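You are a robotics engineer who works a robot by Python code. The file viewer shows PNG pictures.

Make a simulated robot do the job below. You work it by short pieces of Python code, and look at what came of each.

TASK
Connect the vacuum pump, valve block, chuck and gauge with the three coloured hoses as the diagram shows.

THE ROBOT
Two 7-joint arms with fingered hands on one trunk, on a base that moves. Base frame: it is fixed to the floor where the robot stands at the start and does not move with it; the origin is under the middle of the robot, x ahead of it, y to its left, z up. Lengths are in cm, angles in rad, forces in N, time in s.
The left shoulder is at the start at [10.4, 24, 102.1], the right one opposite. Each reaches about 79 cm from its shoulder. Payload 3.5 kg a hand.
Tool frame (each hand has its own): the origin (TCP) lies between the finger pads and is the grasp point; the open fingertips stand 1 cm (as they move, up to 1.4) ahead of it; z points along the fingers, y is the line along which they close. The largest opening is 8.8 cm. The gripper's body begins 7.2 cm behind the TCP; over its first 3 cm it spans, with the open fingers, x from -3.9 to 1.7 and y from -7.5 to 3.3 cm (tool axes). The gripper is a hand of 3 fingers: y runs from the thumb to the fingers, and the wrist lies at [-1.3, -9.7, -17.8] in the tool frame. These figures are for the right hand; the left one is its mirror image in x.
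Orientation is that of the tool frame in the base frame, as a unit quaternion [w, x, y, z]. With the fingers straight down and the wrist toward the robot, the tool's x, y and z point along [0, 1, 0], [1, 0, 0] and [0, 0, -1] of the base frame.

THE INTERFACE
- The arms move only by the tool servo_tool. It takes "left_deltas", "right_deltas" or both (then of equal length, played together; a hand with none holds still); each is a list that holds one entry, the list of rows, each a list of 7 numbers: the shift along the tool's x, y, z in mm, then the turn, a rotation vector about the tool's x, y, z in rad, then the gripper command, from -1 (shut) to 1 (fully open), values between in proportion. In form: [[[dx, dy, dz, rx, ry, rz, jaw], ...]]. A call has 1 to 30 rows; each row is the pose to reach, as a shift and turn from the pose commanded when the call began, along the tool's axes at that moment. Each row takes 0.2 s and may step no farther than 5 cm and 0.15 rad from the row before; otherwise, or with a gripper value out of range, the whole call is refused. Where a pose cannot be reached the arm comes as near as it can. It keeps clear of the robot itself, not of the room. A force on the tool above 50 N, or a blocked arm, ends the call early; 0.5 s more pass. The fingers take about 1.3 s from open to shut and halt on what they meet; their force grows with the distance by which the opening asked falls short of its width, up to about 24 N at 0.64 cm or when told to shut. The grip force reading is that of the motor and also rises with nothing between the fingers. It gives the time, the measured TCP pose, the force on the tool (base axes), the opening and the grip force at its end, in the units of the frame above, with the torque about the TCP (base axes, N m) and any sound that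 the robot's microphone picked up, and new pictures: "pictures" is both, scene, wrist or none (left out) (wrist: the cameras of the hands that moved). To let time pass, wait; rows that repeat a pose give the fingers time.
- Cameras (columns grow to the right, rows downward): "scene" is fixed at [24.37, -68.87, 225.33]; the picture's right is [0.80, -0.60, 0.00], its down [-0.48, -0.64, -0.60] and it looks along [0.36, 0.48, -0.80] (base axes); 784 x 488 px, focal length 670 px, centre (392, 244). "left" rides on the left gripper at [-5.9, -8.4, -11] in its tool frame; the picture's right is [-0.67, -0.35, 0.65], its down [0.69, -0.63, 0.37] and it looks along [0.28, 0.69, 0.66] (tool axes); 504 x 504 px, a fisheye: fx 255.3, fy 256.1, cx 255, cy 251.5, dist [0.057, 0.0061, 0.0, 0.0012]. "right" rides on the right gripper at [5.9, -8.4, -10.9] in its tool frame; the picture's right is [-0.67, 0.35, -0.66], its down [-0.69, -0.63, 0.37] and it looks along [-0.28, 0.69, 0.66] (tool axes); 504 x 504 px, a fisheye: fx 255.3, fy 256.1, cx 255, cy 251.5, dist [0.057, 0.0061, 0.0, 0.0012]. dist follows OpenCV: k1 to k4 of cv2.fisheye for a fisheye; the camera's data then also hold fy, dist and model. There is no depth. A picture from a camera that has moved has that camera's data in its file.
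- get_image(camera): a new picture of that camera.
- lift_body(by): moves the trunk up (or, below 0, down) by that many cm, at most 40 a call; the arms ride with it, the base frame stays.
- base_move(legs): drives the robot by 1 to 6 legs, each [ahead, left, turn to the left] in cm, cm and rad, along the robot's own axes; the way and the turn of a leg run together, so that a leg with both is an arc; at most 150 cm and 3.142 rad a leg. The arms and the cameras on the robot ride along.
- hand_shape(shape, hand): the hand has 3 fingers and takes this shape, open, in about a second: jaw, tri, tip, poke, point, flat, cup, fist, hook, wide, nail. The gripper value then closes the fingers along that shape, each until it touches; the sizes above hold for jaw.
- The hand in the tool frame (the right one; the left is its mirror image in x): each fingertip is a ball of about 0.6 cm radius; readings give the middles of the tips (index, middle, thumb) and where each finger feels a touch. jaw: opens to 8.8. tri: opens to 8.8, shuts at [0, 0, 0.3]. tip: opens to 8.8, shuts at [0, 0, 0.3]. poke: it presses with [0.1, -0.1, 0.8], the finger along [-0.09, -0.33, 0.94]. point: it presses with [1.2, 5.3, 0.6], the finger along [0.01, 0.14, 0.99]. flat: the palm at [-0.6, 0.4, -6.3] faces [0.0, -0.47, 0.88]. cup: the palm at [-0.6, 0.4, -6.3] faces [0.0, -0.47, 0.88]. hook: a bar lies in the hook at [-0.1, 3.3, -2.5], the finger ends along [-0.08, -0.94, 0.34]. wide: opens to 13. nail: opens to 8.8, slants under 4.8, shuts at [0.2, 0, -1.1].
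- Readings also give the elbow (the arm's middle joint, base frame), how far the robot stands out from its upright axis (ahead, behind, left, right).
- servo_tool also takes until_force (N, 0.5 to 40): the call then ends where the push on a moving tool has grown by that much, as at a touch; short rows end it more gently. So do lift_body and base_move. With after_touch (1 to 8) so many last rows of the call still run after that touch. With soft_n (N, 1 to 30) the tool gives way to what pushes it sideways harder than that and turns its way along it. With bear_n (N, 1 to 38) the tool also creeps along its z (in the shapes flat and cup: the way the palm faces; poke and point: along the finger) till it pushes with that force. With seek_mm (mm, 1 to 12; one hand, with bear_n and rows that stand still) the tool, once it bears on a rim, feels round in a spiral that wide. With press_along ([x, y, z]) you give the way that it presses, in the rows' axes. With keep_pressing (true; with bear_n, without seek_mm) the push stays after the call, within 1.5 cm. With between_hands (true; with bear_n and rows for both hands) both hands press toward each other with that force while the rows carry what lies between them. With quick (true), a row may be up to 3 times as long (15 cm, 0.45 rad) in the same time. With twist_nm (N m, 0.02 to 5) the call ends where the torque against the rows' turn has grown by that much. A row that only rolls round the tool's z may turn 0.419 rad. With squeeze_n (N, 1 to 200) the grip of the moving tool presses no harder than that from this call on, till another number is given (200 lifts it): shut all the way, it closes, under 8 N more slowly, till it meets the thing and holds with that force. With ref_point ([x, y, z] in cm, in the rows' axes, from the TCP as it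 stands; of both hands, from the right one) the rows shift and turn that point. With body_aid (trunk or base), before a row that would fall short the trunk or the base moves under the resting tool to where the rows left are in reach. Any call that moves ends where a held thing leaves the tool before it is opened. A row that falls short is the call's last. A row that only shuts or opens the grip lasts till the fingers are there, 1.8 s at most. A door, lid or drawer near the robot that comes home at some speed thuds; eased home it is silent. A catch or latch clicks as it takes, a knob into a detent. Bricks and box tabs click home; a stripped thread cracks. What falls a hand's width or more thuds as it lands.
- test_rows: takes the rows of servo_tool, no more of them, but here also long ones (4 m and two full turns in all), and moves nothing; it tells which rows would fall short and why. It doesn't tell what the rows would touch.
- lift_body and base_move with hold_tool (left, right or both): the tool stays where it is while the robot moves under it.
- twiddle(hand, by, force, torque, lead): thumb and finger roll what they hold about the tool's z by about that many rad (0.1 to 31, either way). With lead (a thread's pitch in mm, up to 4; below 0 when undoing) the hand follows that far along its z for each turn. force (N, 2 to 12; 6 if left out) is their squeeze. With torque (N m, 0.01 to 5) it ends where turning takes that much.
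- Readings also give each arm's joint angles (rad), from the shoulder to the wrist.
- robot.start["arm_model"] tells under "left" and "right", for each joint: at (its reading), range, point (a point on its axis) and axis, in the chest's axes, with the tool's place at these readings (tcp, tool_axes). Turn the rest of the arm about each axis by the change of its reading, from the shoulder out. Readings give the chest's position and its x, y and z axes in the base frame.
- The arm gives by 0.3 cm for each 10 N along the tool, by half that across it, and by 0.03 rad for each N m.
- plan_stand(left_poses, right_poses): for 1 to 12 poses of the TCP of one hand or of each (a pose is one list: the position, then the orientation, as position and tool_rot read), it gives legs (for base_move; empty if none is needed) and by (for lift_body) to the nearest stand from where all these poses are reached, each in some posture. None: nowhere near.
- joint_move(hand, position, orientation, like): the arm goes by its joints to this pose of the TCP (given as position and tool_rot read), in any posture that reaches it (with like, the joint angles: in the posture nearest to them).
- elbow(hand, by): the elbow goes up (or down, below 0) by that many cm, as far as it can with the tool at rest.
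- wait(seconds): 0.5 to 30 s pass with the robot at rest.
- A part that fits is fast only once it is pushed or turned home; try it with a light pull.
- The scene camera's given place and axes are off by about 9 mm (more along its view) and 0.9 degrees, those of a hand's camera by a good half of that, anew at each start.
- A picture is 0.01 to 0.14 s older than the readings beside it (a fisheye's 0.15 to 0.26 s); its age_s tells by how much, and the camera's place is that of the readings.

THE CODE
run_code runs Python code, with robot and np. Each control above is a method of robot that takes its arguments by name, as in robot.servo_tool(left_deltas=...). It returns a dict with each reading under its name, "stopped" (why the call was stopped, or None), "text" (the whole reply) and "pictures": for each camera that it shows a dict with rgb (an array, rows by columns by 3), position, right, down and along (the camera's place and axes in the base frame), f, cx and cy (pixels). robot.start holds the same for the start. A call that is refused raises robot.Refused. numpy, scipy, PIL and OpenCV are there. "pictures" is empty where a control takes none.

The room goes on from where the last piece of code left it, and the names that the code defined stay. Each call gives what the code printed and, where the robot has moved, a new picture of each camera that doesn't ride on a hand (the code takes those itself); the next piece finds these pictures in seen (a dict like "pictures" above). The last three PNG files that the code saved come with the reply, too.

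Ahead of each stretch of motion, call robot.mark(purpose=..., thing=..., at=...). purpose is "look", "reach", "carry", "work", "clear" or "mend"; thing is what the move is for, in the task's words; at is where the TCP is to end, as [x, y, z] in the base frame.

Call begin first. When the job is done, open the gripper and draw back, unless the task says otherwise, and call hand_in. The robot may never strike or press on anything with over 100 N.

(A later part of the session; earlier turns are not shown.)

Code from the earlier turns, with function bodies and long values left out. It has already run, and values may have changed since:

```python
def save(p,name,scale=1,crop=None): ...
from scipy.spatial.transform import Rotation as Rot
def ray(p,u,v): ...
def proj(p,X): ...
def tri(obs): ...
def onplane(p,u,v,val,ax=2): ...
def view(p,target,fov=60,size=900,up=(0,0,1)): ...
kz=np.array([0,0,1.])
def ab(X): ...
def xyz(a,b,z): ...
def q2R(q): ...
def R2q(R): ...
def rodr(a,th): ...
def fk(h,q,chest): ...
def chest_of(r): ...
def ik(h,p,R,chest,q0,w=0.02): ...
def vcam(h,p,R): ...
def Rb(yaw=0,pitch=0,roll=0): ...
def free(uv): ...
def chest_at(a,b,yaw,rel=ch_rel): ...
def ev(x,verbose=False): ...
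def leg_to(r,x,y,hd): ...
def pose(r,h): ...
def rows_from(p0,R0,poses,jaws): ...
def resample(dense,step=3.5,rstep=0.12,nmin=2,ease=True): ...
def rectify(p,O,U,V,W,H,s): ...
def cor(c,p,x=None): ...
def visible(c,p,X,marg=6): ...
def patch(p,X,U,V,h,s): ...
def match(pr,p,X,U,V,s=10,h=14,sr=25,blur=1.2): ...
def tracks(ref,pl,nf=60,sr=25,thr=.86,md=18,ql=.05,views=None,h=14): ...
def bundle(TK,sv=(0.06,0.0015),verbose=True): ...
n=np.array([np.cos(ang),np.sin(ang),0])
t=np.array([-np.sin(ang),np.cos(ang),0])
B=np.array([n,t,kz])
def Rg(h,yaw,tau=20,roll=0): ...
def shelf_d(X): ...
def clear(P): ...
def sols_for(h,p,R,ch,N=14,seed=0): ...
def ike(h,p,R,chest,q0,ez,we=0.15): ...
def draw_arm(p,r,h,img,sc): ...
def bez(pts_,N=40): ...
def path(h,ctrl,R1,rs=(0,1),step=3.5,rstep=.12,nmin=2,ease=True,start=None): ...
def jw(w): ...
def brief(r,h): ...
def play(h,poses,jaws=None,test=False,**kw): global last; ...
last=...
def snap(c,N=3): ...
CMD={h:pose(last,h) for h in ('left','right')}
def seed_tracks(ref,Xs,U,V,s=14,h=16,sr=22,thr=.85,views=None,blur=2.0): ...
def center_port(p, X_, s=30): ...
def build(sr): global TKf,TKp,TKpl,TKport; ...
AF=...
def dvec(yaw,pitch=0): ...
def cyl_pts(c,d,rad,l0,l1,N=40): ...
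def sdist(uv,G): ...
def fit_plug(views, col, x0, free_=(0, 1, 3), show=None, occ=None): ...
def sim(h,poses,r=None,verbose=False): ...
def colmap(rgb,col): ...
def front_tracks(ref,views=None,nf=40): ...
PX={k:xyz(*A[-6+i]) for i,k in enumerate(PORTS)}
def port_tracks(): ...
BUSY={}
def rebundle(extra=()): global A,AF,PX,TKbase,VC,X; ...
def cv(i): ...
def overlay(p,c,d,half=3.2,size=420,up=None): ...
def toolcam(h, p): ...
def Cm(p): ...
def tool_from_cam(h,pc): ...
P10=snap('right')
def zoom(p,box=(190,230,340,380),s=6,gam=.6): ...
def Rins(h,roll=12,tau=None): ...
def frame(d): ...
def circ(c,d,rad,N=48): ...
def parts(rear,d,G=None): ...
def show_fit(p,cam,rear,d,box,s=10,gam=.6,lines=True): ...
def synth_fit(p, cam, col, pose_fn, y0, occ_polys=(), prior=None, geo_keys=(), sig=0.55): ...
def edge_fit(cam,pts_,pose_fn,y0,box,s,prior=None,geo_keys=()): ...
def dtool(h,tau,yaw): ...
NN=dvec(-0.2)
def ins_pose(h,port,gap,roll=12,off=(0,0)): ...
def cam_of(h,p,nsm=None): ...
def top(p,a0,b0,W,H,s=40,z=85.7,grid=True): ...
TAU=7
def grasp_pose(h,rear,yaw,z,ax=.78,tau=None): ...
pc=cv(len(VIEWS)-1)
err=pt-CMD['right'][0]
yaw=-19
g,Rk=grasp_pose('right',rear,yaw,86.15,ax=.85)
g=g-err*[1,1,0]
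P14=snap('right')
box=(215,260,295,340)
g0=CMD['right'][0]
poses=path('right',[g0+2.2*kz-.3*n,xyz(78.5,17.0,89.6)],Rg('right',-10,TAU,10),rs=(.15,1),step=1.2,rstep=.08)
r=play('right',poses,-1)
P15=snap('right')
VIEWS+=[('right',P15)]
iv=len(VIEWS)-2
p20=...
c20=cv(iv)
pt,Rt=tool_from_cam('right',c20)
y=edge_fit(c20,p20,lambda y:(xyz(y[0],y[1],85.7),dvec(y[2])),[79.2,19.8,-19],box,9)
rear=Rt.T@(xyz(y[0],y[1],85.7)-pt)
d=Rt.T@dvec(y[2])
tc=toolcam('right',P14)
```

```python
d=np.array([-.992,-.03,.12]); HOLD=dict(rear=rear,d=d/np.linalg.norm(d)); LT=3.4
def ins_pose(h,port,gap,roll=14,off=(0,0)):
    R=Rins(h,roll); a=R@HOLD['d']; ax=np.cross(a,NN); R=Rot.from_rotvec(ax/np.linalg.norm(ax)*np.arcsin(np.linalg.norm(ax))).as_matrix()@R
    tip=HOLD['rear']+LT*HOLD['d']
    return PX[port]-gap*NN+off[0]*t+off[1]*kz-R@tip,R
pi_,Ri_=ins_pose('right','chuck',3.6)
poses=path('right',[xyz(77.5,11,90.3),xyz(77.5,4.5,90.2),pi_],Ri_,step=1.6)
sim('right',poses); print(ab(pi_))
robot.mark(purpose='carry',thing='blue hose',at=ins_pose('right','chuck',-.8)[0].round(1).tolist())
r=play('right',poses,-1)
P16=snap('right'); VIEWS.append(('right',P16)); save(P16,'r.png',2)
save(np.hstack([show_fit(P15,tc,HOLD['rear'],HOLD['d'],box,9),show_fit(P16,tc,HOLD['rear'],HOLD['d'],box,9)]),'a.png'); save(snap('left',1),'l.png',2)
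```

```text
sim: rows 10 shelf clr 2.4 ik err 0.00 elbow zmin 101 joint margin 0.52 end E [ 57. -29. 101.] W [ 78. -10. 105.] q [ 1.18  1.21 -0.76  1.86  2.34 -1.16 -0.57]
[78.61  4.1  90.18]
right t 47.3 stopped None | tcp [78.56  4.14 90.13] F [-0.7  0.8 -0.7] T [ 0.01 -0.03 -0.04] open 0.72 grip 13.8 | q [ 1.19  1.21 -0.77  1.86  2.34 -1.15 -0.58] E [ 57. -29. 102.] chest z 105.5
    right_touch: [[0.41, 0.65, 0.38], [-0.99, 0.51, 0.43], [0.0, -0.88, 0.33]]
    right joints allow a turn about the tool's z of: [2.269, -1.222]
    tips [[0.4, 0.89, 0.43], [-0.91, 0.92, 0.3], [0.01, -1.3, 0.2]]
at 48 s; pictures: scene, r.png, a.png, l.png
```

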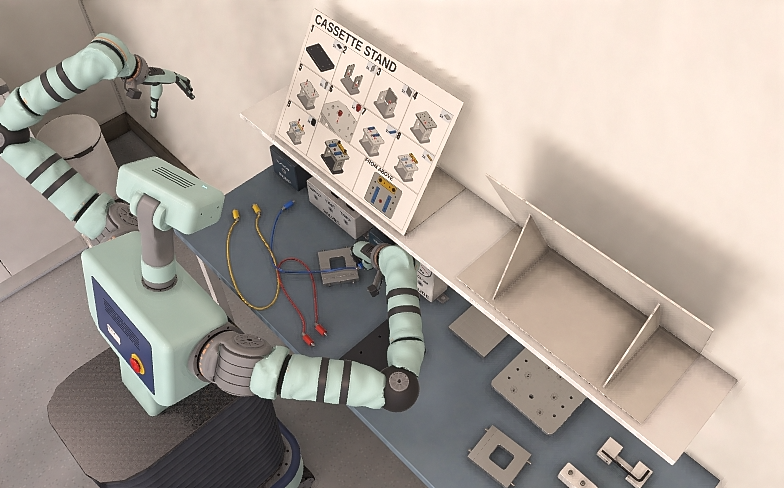

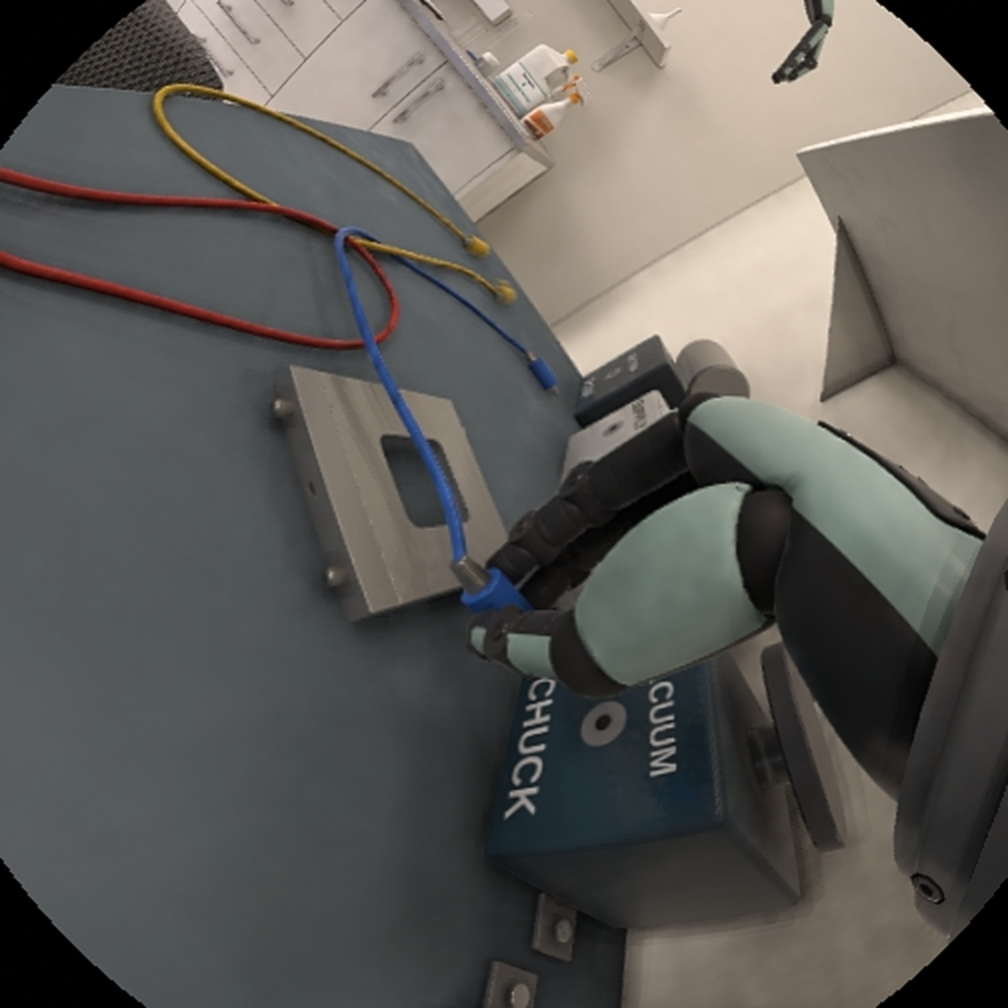

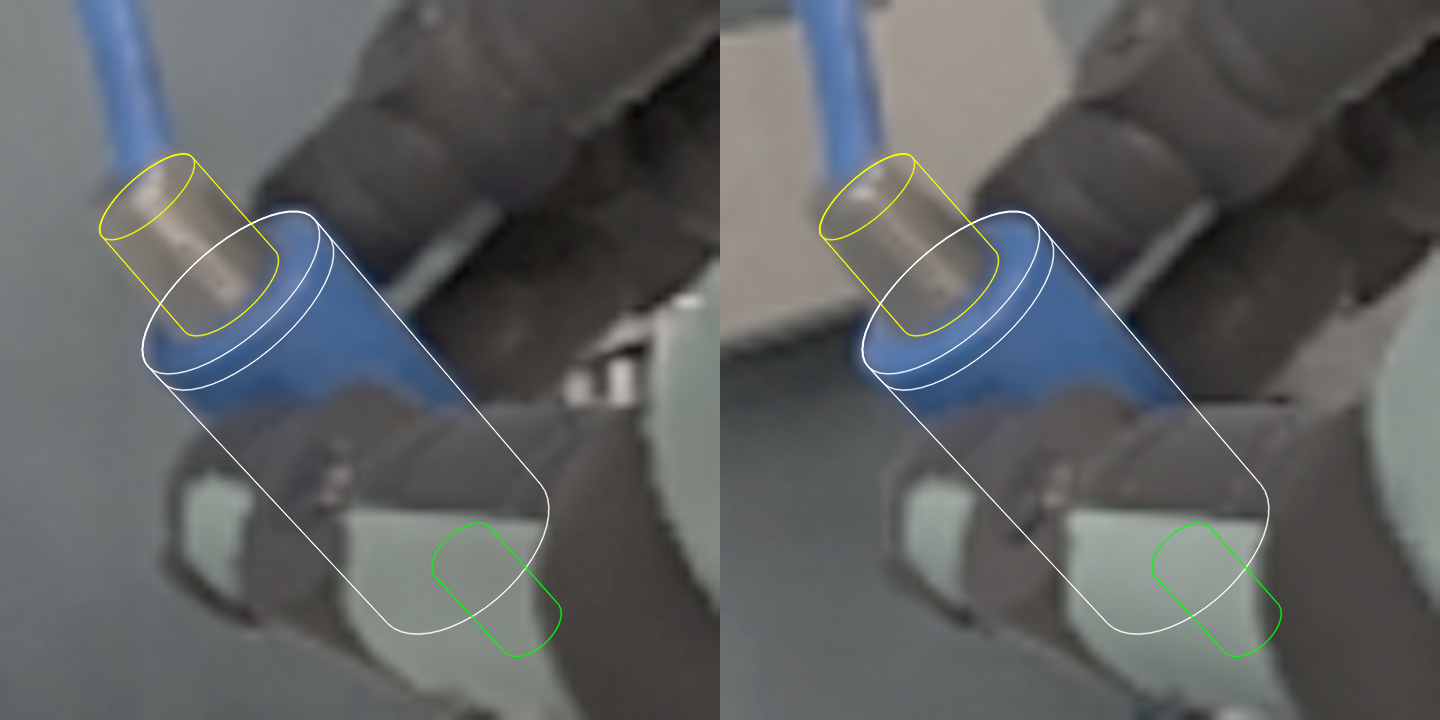

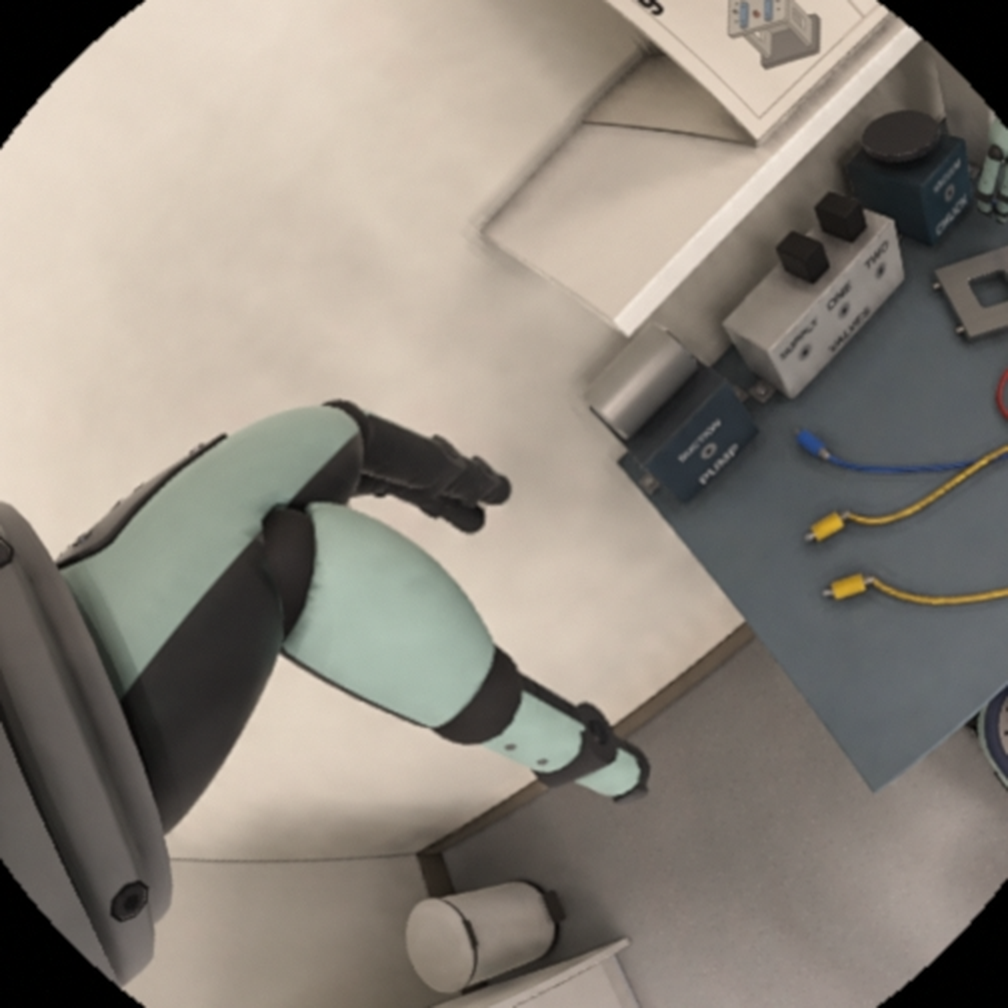

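```python
iv=len(VIEWS)-1
rebundle(front_tracks(iv,views=[2,11,13,18,19,20,21,22]))
def tip_report(h,iv,port):
    pc=cv(iv); pt,Rt=tool_from_cam(h,pc); tip=pt+Rt@(HOLD['rear']+LT*HOLD['d']); dd=Rt@HOLD['d']
    Xp,mx=center_port(pc,PX[port])
    print('true-cmd',B@(pt-CMD[h][0]),'tip',ab(tip),'dir',B@dd,'port',ab(PX[port]),'seen',ab(Xp),round(mx,2))
    print('port - tip (a,b,z)',B@(PX[port]-tip)); return pt,Rt,tip,dd
pt,Rt,tip,dd=tip_report('right',iv,'chuck')
save(rectify(cv(iv),xyz(84.88,10,95),-t,-kz,12,11,60),'a.png')
```

```text
tracks 195 median px 0.0929774881769394 obs [114, 94, 132, 109, 111, 83, 87, 0, 28, 25, 61, 95, 50, 51, 23, 16, 9, 10, 17, 39, 28, 24, 1]
scene [ 0.08 -0.54  1.87] [ 0.72  0.13 -0.1 ] +- [0.15 0.14 0.16] [0.05 0.06 0.07]
left [-0.2  -0.33  0.48] [-0.29 -0.12  0.04] +- [0.07 0.08 0.08] [0.07 0.06 0.07]
right [-0.1   0.16  0.27] [ 0.21 -0.35  0.13] +- [0.06 0.05 0.07] [0.06 0.04 0.06]
pump [84.76 42.62 89.56] [2, 3, 4, 10, 12, 18, 19, 20, 21, 22]
sup [84.81 29.   89.57] [0, 1, 2, 3, 4, 10, 11, 12]
one [84.83 23.01 89.59] [0, 1, 2, 3, 4, 10, 11, 12, 13, 14, 15, 16, 17]
two [84.85 17.01 89.6 ] [0, 1, 2, 3, 4, 10, 11, 12, 13]
chuck [84.86  4.06 89.72] [1, 2, 3, 4, 10, 11, 18]
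gauge [85.01 -9.77 89.56] [0, 1, 2, 3, 4]
view corr (last 4)
 [[ 0.01 -0.06 -0.09  0.02 -0.01 -0.  ]
 [ 0.04  0.    0.06  0.    0.06  0.04]
 [ 0.06  0.03  0.13 -0.1  -0.11 -0.1 ]
 [-0.01 -0.02 -0.    0.02 -0.01 -0.01]]
true-cmd [ 0.01 -0.02 -0.11] tip [81.27  4.04 89.61] dir [ 1.   -0.01  0.  ] port [84.86  4.06 89.72] seen [84.86  3.88 89.61] 0.95
port - tip (a,b,z) [3.59 0.02 0.1 ]
at 48 s; pictures: a.png
```

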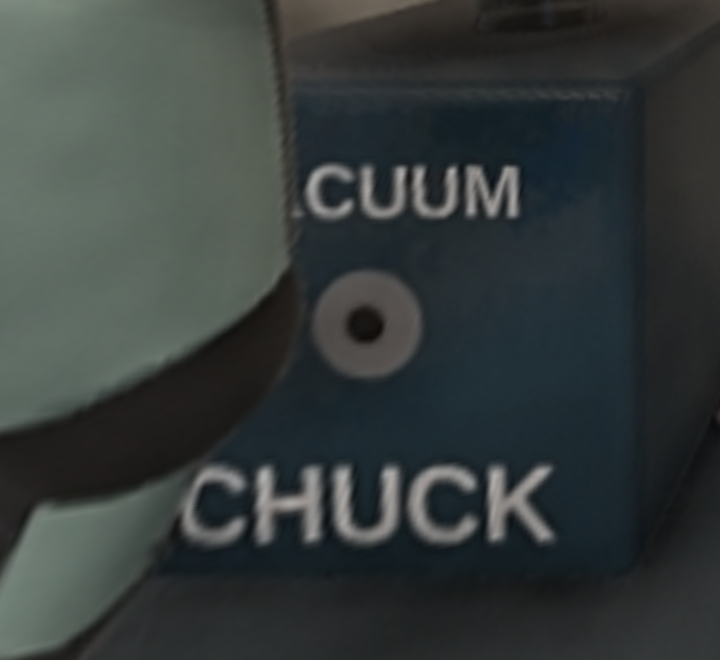

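```python
p0,R0=CMD['right']; base=p0+3.62*NN-0.12*t-0.02*kz   # tip on the face
robot.mark(purpose='work',thing='blue hose',at=(base+.8*NN).round(1).tolist())
gaps=[2.6,1.6,.8,.45]+list(np.arange(.3,-1.15,-.1))
r=play('right',[(base-g_*NN,R0) for g_ in gaps],-1,until_force=4)
print('depth by reading',(pose(r,'right')[0]-base)@NN)
P17=snap('right'); VIEWS.append(('right',P17)); save(P17,'r.png',2)
save(np.hstack([show_fit(P17,tc,HOLD['rear'],HOLD['d'],box,9),rectify(cor('right',P17),xyz(84.9,10,96),-t,-kz,12,12,60)]),'a.png')
```

```text
right t 51.4 stopped stopped in row 11 (right hand): the force on the tool changed by as much as was asked; the commanded pose now lies on the row's line, as far along as the tool got | tcp [82.24  4.09 90.1 ] F [-0.53  0.58  0.1 ] T [ 0.01 -0.01  0.02] open 0.72 grip 13.7 | q [ 1.24  1.13 -0.79  1.7   2.37 -1.23 -0.62] E [ 59. -27. 101.] chest z 105.5
    right_touch: [[0.52, 0.47, 0.41], [-0.84, 0.43, 0.46], [-0.11, -0.73, 0.22]]
    right joints allow a turn about the tool's z of: [2.443, -1.047]
    stopped in row 11 (right hand): the force on the tool changed by as much as was asked; the commanded pose now lies on the row's line, as far along as the tool got
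    tips [[0.47, 0.86, 0.32], [-0.91, 0.92, 0.3], [-0.12, -1.21, 0.31]]
depth by reading 0.0007322747392496287
at 51 s; pictures: scene, r.png, a.png
```

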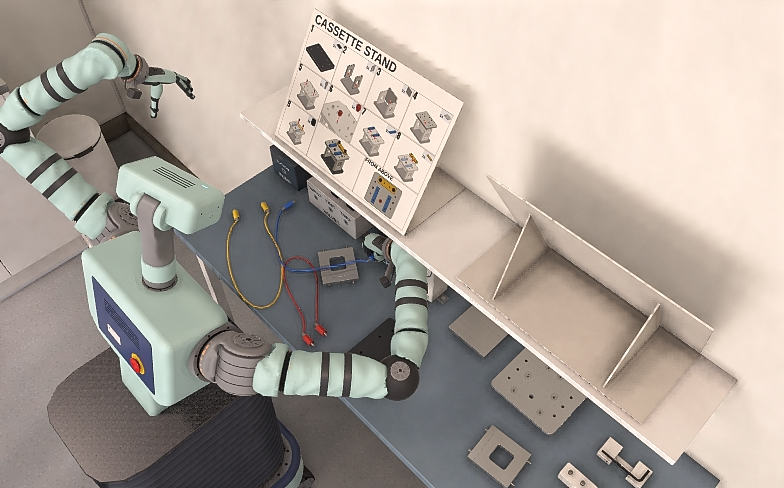

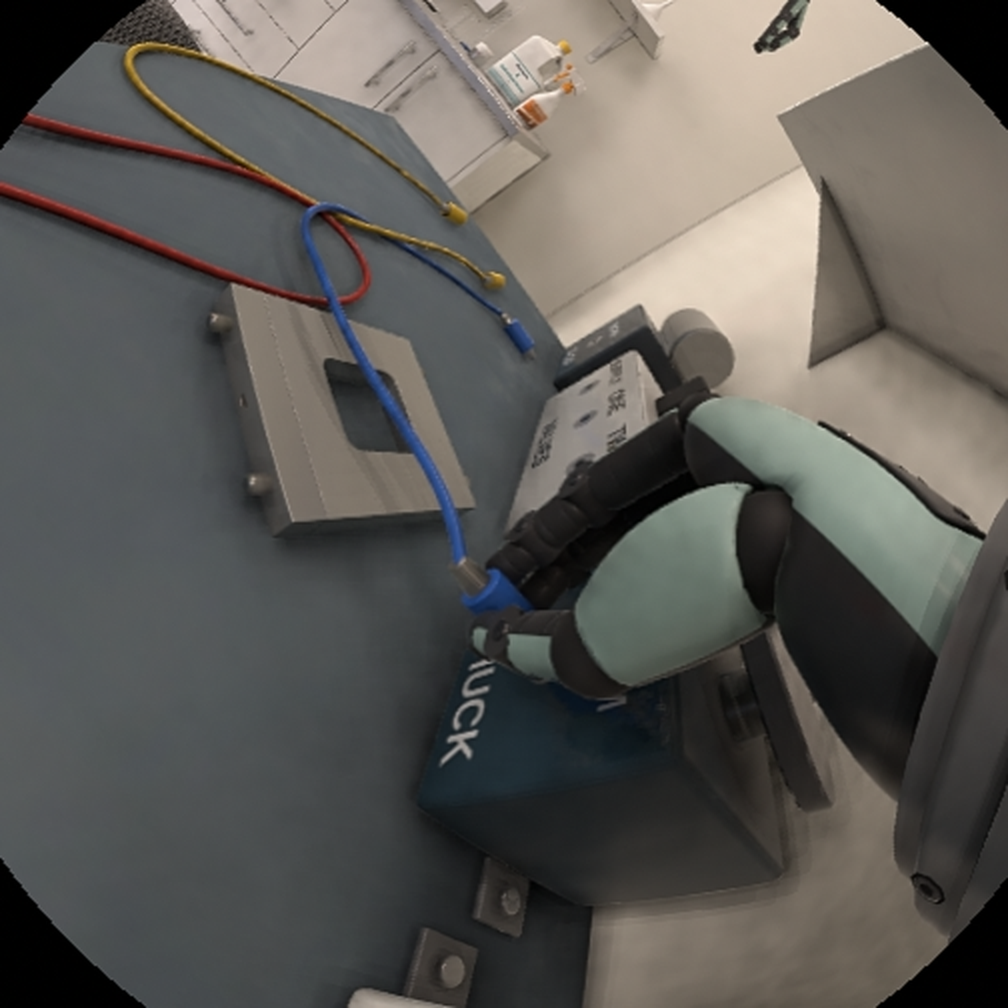

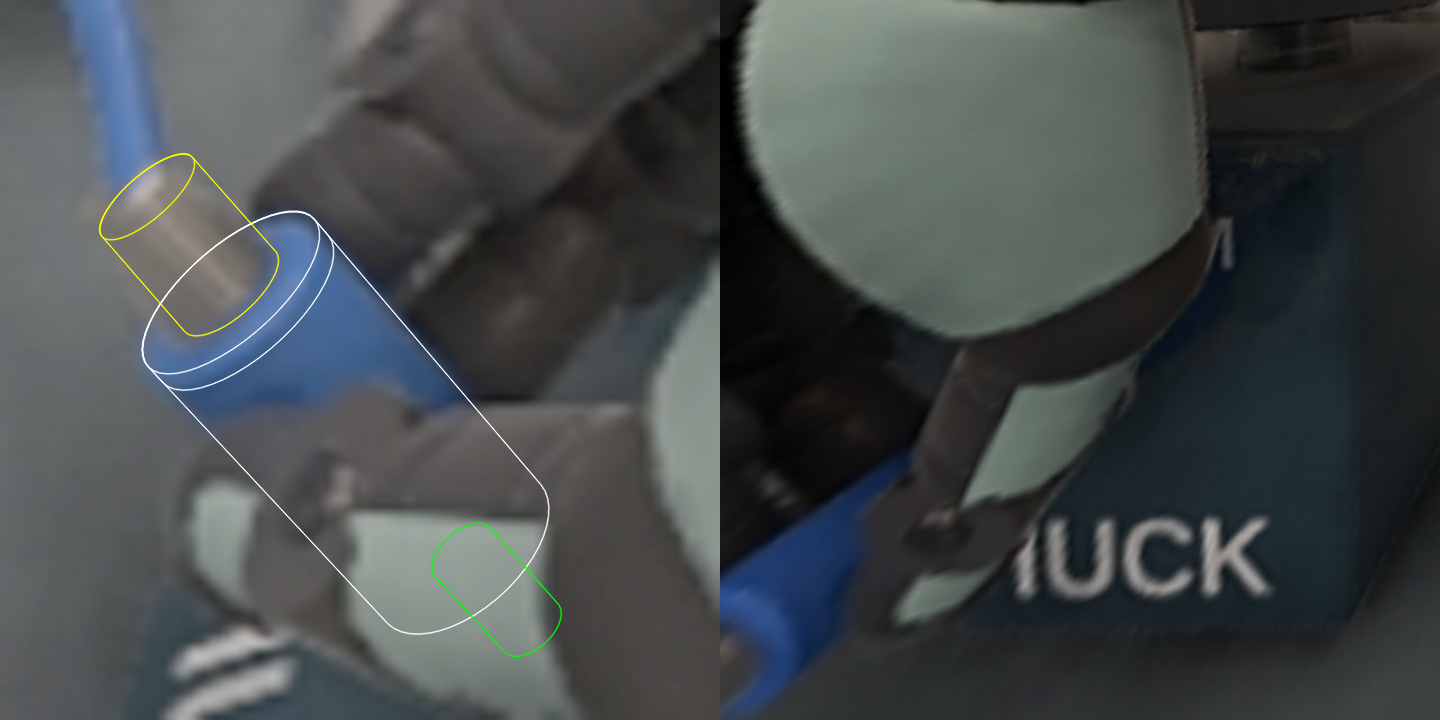

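```python
CMD['right']=pose(last,'right')
robot.mark(purpose='work',thing='blue hose',at=(base+.8*NN).round(1).tolist())
r=play('right',[CMD['right']]*3,-1,bear_n=10,seek_mm=3,press_along=[float(v) for v in HOLD['d']])
print(r['text']); print('rel base',B@(pose(r,'right')[0]-base))
P18=snap('right'); VIEWS.append(('right',P18)); save(P18,'r.png',2)
save(np.hstack([show_fit(P18,tc,HOLD['rear'],HOLD['d'],box,9),rectify(cor('right',P18),xyz(84.9,10,96),-t,-kz,12,12,60)]),'a.png')
PLf=snap('left'); save(view(cor('left',PLf),PX['chuck'],16,700),'l.png')
```

```text
right t 57.5 stopped stopped in row 3 (right hand): it sank and bears again, or is held from two sides; the commanded pose is now the measured one | tcp [82.75  4.31 90.09] F [-5.54  0.03 -0.9 ] T [ 0.01 -0.01  0.03] open 0.79 grip 14.4 | q [ 1.24  1.13 -0.78  1.72  2.3  -1.18 -0.6 ] E [ 59. -28. 101.] chest z 105.6
    right_touch: [[0.54, 0.56, 0.4], [-0.82, 0.41, 0.42], [0.1, -0.83, 0.33]]
    right joints allow a turn about the tool's z of: [2.269, -1.396]
    the right tool went since the first touch: [0.46, 0.28, 0.12]
    stopped in row 3 (right hand): it sank and bears again, or is held from two sides; the commanded pose is now the measured one
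    tips [[0.47, 0.88, 0.37], [-0.91, 0.75, 0.23], [0.08, -1.25, 0.18]]
time: 57.5
left_position: [56.19, 58.86, 120.72]
left_tool_rot: [-0.002, 0.658, 0.753, -0.001]
left_ft_force: [0.8, 0.6, 0.5]
left_mean force: [-0.01, -0.12, -0.04]
left_ft_torque: [0.02, 0.05, 0.0]
left_opening: 8.74
left_grasp_force: 0.1
left_shape: jaw
left_fingertips: [[-0.52, 4.92, 0.22], [0.94, 4.95, 0.33], [0.0, -5.02, 0.13]]
left_joint angles: [1.054, 2.419, -0.086, 1.911, 2.796, -1.688, 0.97]
left_elbow: [22.26, 66.45, 124.89]
right_position: [81.45, 15.23, 90.09]
right_tool_rot: [0.076, -0.053, 0.988, 0.124]
right_ft_force: [-5.5, -0.7, -0.9]
right_mean force: [-6.2, 0.15, 0.19]
right_ft_torque: [0.01, -0.01, 0.03]
right_opening: 0.79
right_grasp_force: 14.4
right_shape: jaw
right_fingertips: [[0.47, 0.88, 0.37], [-0.91, 0.75, 0.23], [0.08, -1.25, 0.18]]
right_touch: [[0.54, 0.56, 0.4], [-0.82, 0.41, 0.42], [0.1, -0.83, 0.33]]
right_joint angles: [1.236, 1.126, -0.777, 1.716, 2.297, -1.176, -0.604]
right_elbow: [62.04, -19.88, 100.84]
right joints allow a turn about the tool's z of: [2.269, -1.396]
the right tool went since the first touch: [0.46, 0.28, 0.12]
trunk travel left (down, up): [-14.0, 31.5]
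robot x, y, heading: [24.43, 20.85, 0.133]
stands out: [59.1, 24.4, 53.2, 52.3]
chest position: [29.7, 21.57, 105.6]
chest axes: [[0.957, 0.1283, -0.2603], [-0.1329, 0.9911, -0.0001], [0.258, 0.0347, 0.9655]]
stopped in row 3 (right hand): it sank and bears again, or is held from two sides; the commanded pose is now the measured one
rel base [ 0.52  0.35 -0.07]
at 58 s; pictures: scene, r.png, a.png, l.png
```

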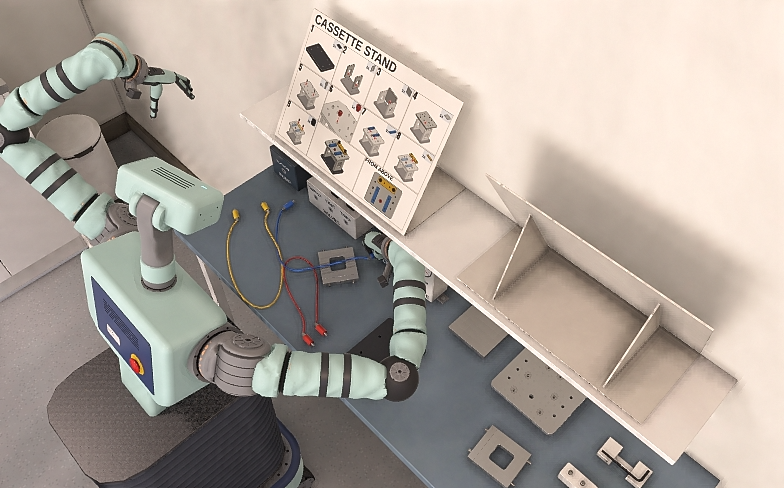

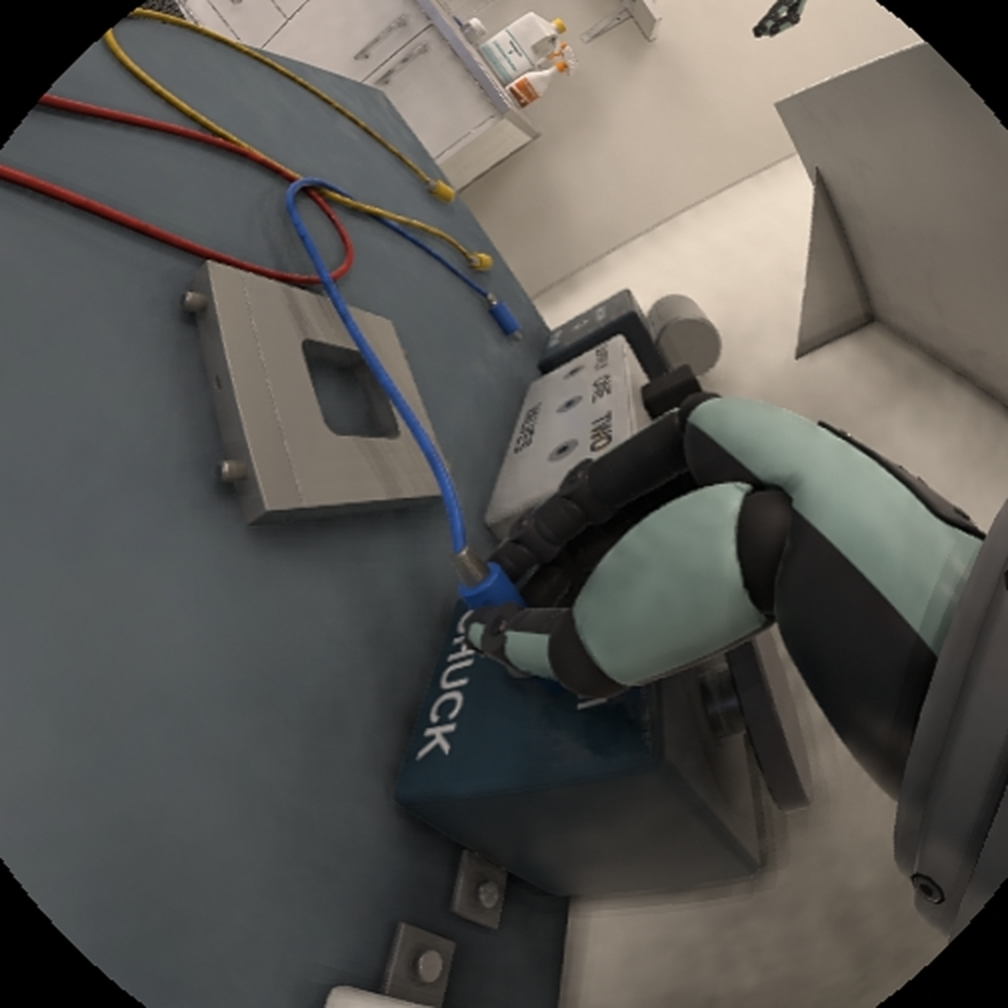

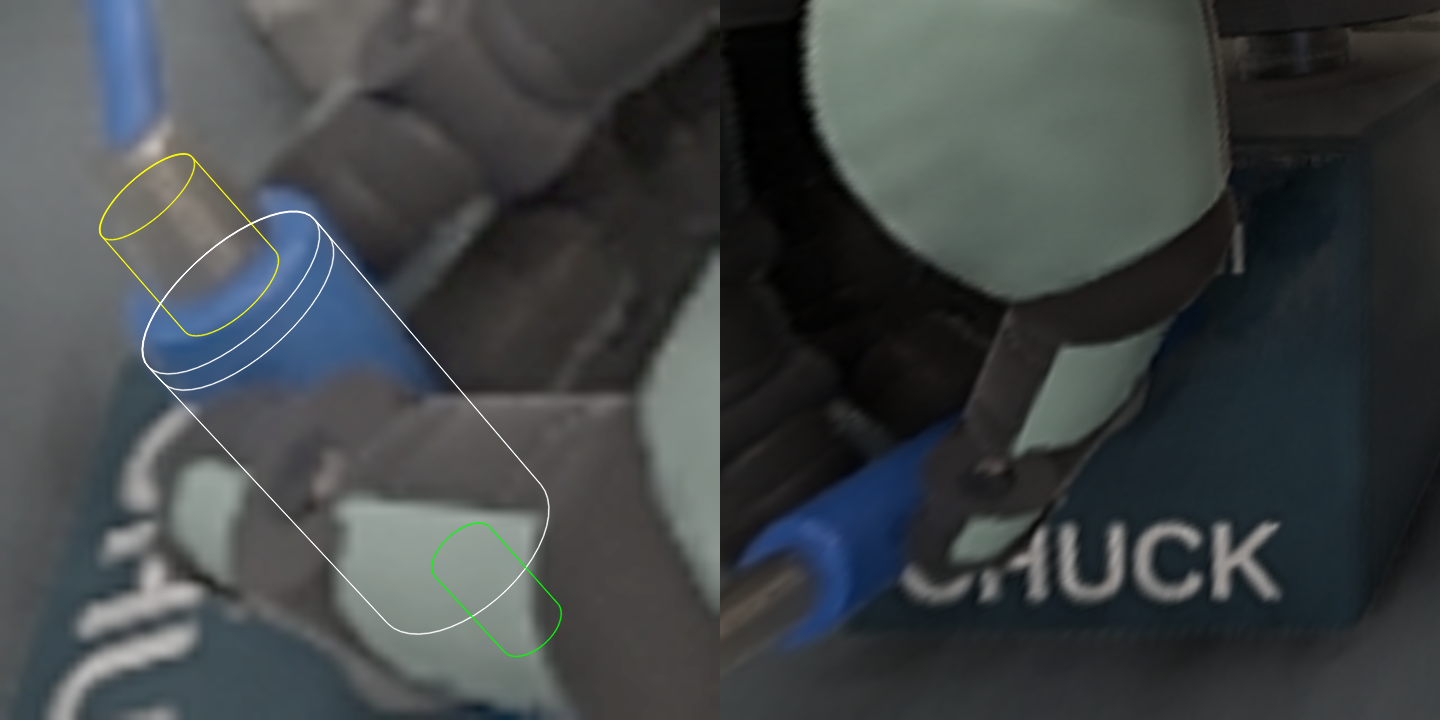

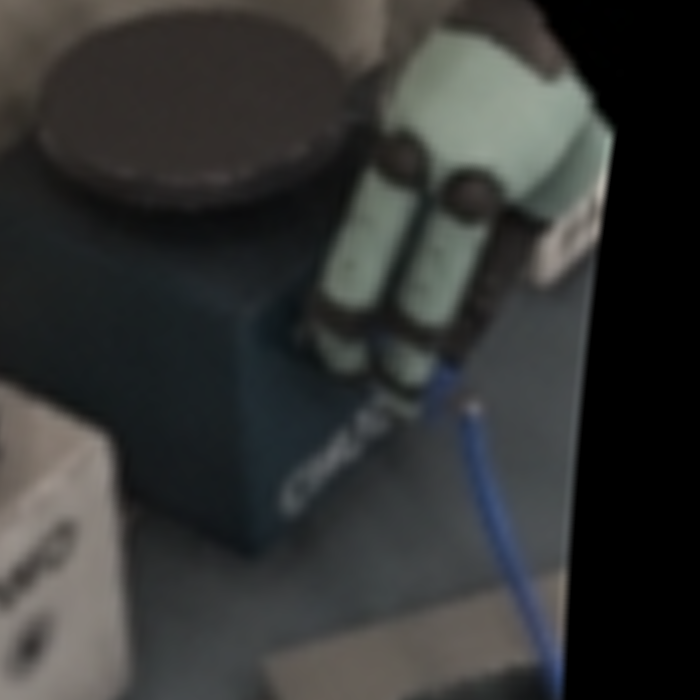

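```python
iv=len(VIEWS)-1
BUSY[iv]=BUSY[iv-1]=('chuck',)
def chuck_tracks(views):
    Xs=[xyz(84.9,b,z) for b,z in [(1.1,86.6),(2.0,86.6),(3.0,86.6),(4.0,86.6),(1.3,87.0),(2.5,86.2)]]
    return [tk for tk in seed_tracks(22,Xs,-t,-kz,s=30,h=26,sr=14,thr=.85,views=views) if len(tk)>=3]
rebundle(chuck_tracks([2,11,18,22,23,24])+tracks(13,(xyz(AF,33,93.2),-t,-kz,20,7.6,24),20,sr=16,h=24,thr=.8,md=22,views=[13,14,17,23,24],ql=.08))
for i in (iv-2,iv-1,iv):
    pt,Rt=tool_from_cam('right',cv(i)); print(i,'tcp',ab(pt),'nominal tip',ab(pt+Rt@(HOLD['rear']+LT*HOLD['d'])),'dir',B@Rt@HOLD['d'],'rot',np.degrees(B@Rot.from_matrix(Rt@R0.T).as_rotvec()))
save(np.hstack([zoom(P18,box,9),show_fit(P18,cv(iv),PX['chuck']-2.9*NN,NN,box,9)]),'a.png')
```

```text
tracks 203 median px 0.09319100623526355 obs [114, 94, 132, 109, 111, 83, 87, 0, 28, 25, 61, 96, 50, 58, 30, 16, 9, 17, 18, 39, 28, 24, 2, 2, 10]
scene [ 0.07 -0.55  1.86] [ 0.71  0.13 -0.11] +- [0.15 0.14 0.15] [0.05 0.06 0.07]
left [-0.21 -0.33  0.49] [-0.29 -0.13  0.03] +- [0.07 0.07 0.08] [0.07 0.06 0.06]
right [-0.1   0.15  0.28] [ 0.2  -0.35  0.14] +- [0.05 0.04 0.06] [0.05 0.04 0.06]
pump [84.76 42.62 89.57] [2, 3, 4, 10, 12, 18, 19, 20, 21, 22, 24]
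sup [84.83 29.01 89.53] [0, 1, 2, 3, 4, 10, 11, 12, 23, 24]
one [84.85 23.02 89.57] [0, 1, 2, 3, 4, 10, 11, 12, 13, 14, 15, 16, 17, 24]
two [84.87 17.01 89.59] [0, 1, 2, 3, 4, 10, 11, 12, 13]
chuck [84.92  4.04 89.65] [1, 2, 3, 4, 10, 11, 18]
gauge [85.03 -9.78 89.56] [0, 1, 2, 3, 4]
view corr (last 4)
 [[ 0.06  0.03  0.12 -0.1  -0.11 -0.1 ]
 [ 0.04 -0.04  0.03  0.02 -0.01 -0.02]
 [-0.05  0.07  0.02 -0.04 -0.03  0.  ]
 [ 0.01 -0.06  0.01  0.02  0.01 -0.  ]]
22 tcp [78.64  4.12 90.1 ] nominal tip [81.29  4.09 89.65] dir [ 1.   -0.01  0.  ] rot [-0.09 -0.09 -0.18]
23 tcp [82.24  4.04 89.95] nominal tip [84.89  4.   89.5 ] dir [ 1.   -0.01  0.  ] rot [-0.15 -0.19 -0.25]
24 tcp [82.86  4.21 90.17] nominal tip [85.52  4.06 89.82] dir [ 1.   -0.05  0.04] rot [-0.24 -2.43 -2.44]
at 58 s; pictures: a.png
```

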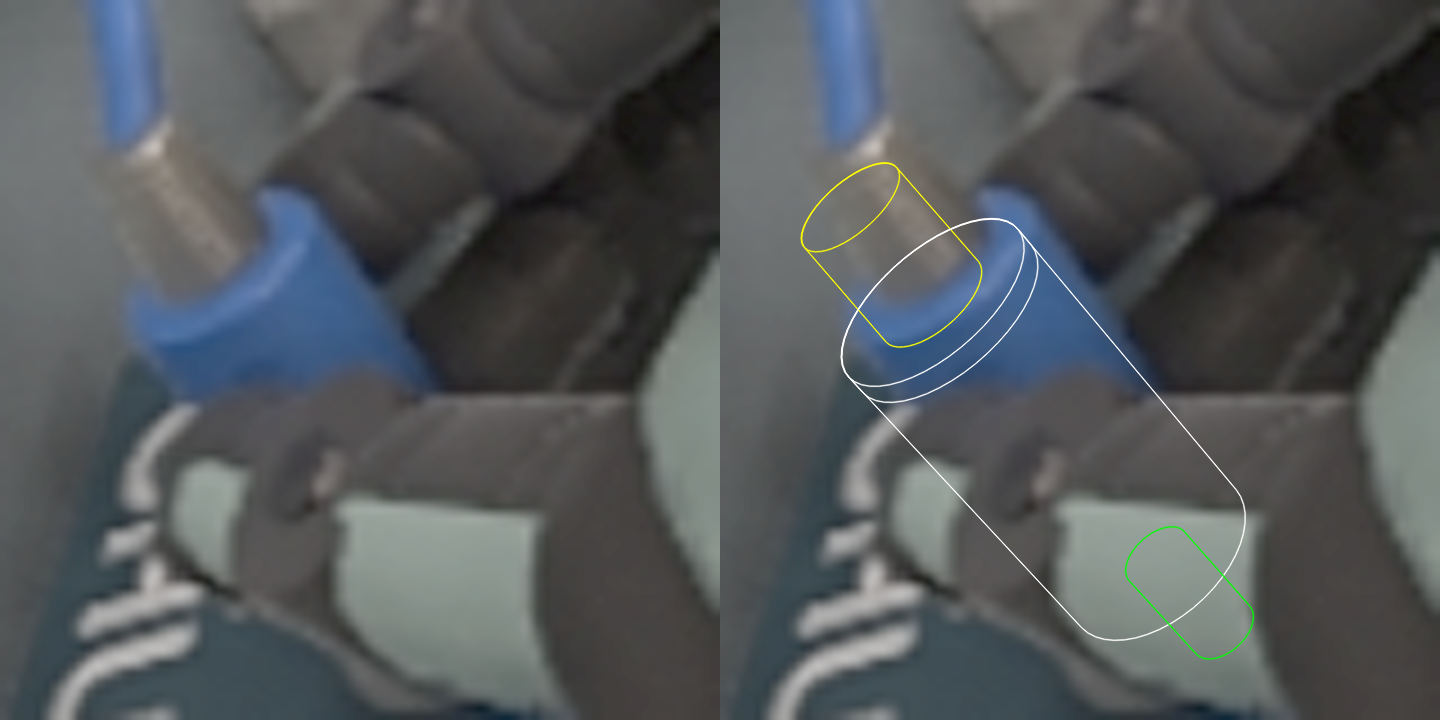

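```python
p24={'sl':[(335,235),(385,310),(432,380),(155,362),(182,395)],'fl':[(285,188),(310,200),(130,315),(135,340)],
     'ring':[(290,250),(245,305),(185,337)],'barb':[(98,190),(140,272),(178,298),(228,282),(260,235),(222,180),(190,138)]}
def inhand(h,iv,pts_,box,s,r,y0=None,show='a.png'):
    p=VIEWS[iv][1]; tc=toolcam(h,p); T=np.array(r[h+'_touch'],float); sg=1 if h=='right' else -1
    ymid=(T[2][1]+(T[0][1]+T[1][1])/2)/2; yw=np.degrees(np.arctan2(T[1][1]-T[0][1],abs(T[1][0]-T[0][0])))
    y=edge_fit(tc,pts_,lambda y:(np.array(y[:3]),dtool(h,y[3],y[4])),y0 or [.8*sg,-.1,.35,7,-2],box,s,prior=lambda y:[(y[1]+abs(y[0])*np.radians(y[4])-ymid)/.05,(y[4]-yw/2)/3.5])
    rear,d=np.array(y[:3]),dtool(h,y[3],y[4]); pt,Rt=tool_from_cam(h,cv(iv))
    print('world rear',ab(pt+Rt@rear),'tip',ab(pt+Rt@(rear+LT*d)),'dir',B@Rt@d)
    if show: save(np.hstack([zoom(p,box,s),show_fit(p,tc,rear,d,box,s)]),show)
    return rear,d
rear,d=inhand('right',iv,p24,box,9,last)
```

```text
rms 1.32 y [ 0.98 -0.01  0.36  9.05 -4.49] +- [0.03 0.04 0.05 1.07 0.96]
world rear [81.96  4.32 89.65] tip [85.35  4.04 89.63] dir [ 1.   -0.08 -0.01]
at 58 s; pictures: a.png
```

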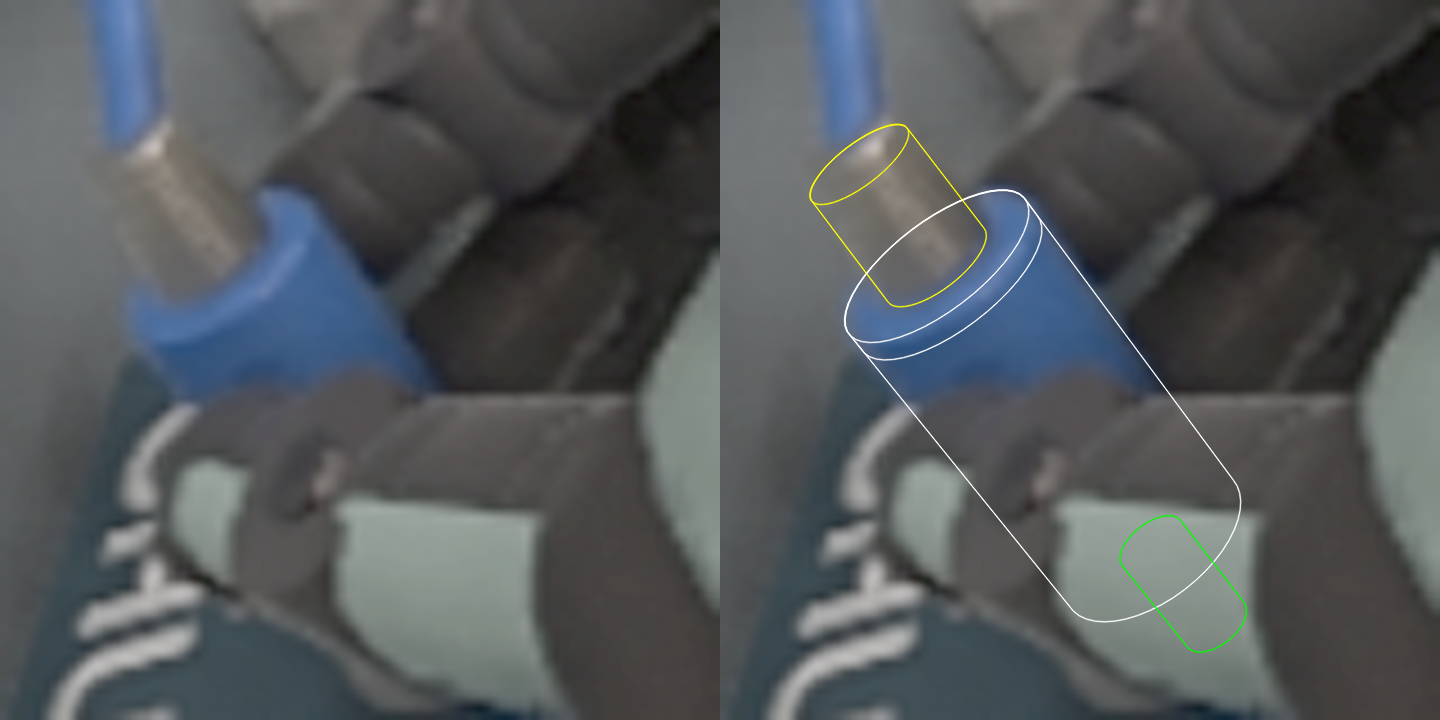

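```python
HOLD=dict(rear=rear,d=d)
p0,R0_=CMD['right']; piv=p0+R0_@(rear+3.0*d)
def rot_about(p,R,piv,rv):
    Q=Rot.from_rotvec(rv).as_matrix(); return piv+Q@(p-piv),Q@R
poses=[rot_about(p0,R0_,piv,kz*np.radians(3.8*s)) for s in (.25,.5,.75,1,1,1,1,1,1,1)]
robot.mark(purpose='work',thing='blue hose',at=(base+.9*NN).round(1).tolist())
r=play('right',poses,-1,bear_n=16,squeeze_n=23,press_along=[float(v) for v in R0_.T@NN])
print([l for l in r['text'].split('\n') if 'mean' in l or 'sound' in l]); print('rel base',B@(pose(r,'right')[0]-base))
P19=snap('right'); VIEWS.append(('right',P19)); iv=len(VIEWS)-1; BUSY[iv]=('chuck',)
save(np.hstack([zoom(P19,box,9),rectify(cor('right',P19),xyz(84.9,10,96),-t,-kz,12,12,60)]),'a.png')
```

```text
right t 59.7 stopped None | tcp [82.99  4.3  90.24] F [-14.7   -0.56  -1.3 ] T [ 0.1  -0.91 -0.95] open 0.61 grip 12.5 | q [ 1.23  1.11 -0.76  1.69  2.32 -1.21 -0.67] E [ 59. -28. 101.] chest z 105.47
    right_touch: [[0.6, 0.48, 0.44], [-0.96, 0.37, 0.67], [0.08, -0.81, 0.47]]
    right joints allow a turn about the tool's z of: [2.443, -1.222]
    tips [[0.45, 0.78, 0.32], [-0.96, 0.62, 0.27], [0.1, -1.13, 0.22]]
['left_mean force: [0.06, -0.07, -0.1]', 'right_mean force: [-15.68, -2.29, -1.14]']
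rel base [0.76 0.34 0.08]
at 60 s; pictures: scene, a.png
```

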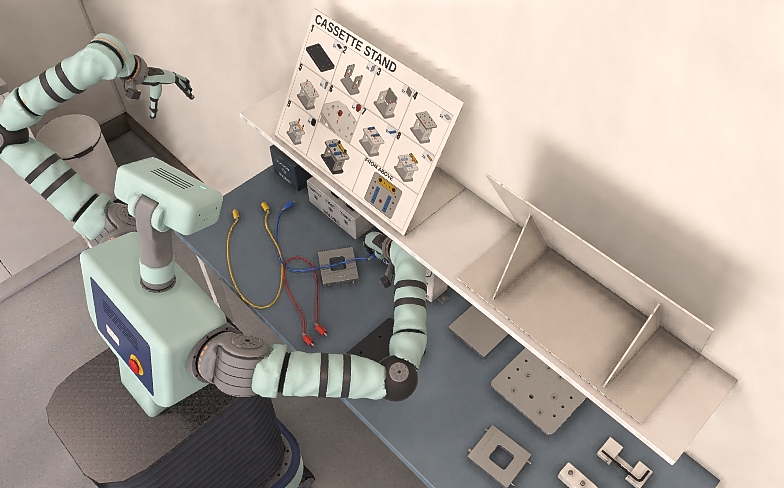

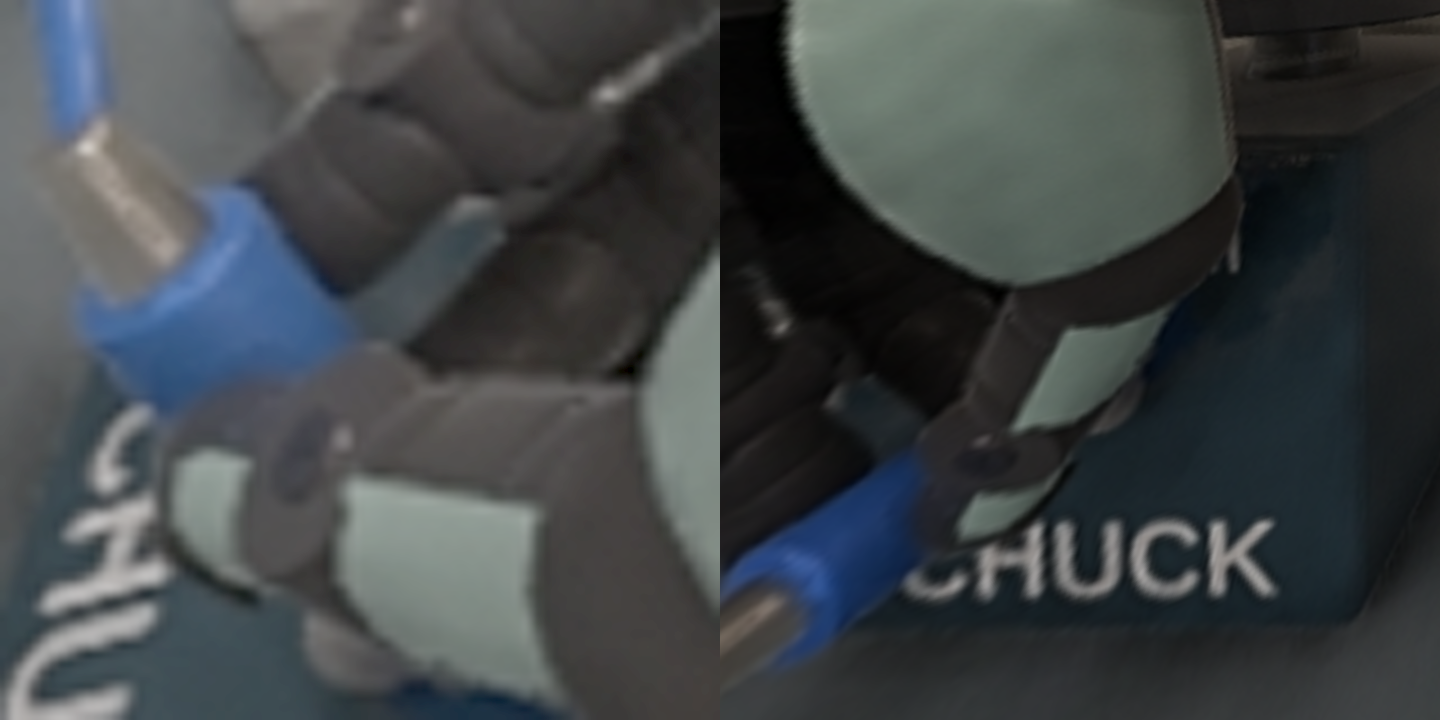

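```python
rebundle(chuck_tracks([2,11,18,22,23,24,25])+tracks(13,(xyz(AF,33,93.2),-t,-kz,20,7.6,24),20,sr=16,h=24,thr=.8,md=22,views=[13,14,24,25],ql=.08))
pt,Rt=tool_from_cam('right',cv(iv)); print('tcp',ab(pt),'rot vs R0',np.degrees(B@Rot.from_matrix(Rt@R0.T).as_rotvec()))
box2=(210,260,290,340)
save(zoom(P19,box2,9),'a.png')
save(rectify(cv(2),xyz(84.95,12,104),-t,-kz,30,20,36),'b.png'); save(P19,'r.png',2)
for X_ in [xyz(85,-5.8,101),xyz(85,-5.8,99),xyz(85,-5.8,97)]: print('gauge edge in tool',Rt.T@(X_-pt))
```

```text
tracks 211 median px 0.09217816135145385 obs [114, 94, 132, 109, 111, 83, 87, 0, 28, 25, 61, 97, 50, 65, 37, 16, 9, 17, 19, 39, 28, 24, 3, 2, 17, 6]
scene [ 0.07 -0.55  1.86] [ 0.71  0.13 -0.11] +- [0.15 0.14 0.15] [0.05 0.06 0.07]
left [-0.21 -0.33  0.49] [-0.29 -0.13  0.03] +- [0.07 0.07 0.08] [0.07 0.06 0.06]
right [-0.1   0.15  0.28] [ 0.2  -0.34  0.14] +- [0.05 0.04 0.06] [0.05 0.04 0.06]
pump [84.76 42.62 89.57] [2, 3, 4, 10, 12, 18, 19, 20, 21, 22, 24]
sup [84.83 29.01 89.53] [0, 1, 2, 3, 4, 10, 11, 12, 23, 24]
one [84.85 23.02 89.57] [0, 1, 2, 3, 4, 10, 11, 12, 13, 14, 15, 16, 17, 24, 25]
two [84.87 17.01 89.58] [0, 1, 2, 3, 4, 10, 11, 12, 13]
chuck [84.93  4.04 89.64] [1, 2, 3, 4, 10, 11, 18]
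gauge [85.03 -9.78 89.55] [0, 1, 2, 3, 4]
view corr (last 4)
 [[ 0.04 -0.05  0.03  0.02 -0.01 -0.02]
 [-0.05  0.07  0.02 -0.05 -0.03  0.  ]
 [ 0.01 -0.05  0.02  0.02  0.01 -0.  ]
 [ 0.01 -0.01 -0.01  0.01  0.01  0.  ]]
tcp [83.16  4.2  90.21] rot vs R0 [ 0.03 -4.32  0.07]
gauge edge in tool [ -3.97  -7.2  -12.34]
gauge edge in tool [ -3.57  -7.68 -10.43]
gauge edge in tool [-3.18 -8.15 -8.53]
at 60 s; pictures: a.png, b.png, r.png
```

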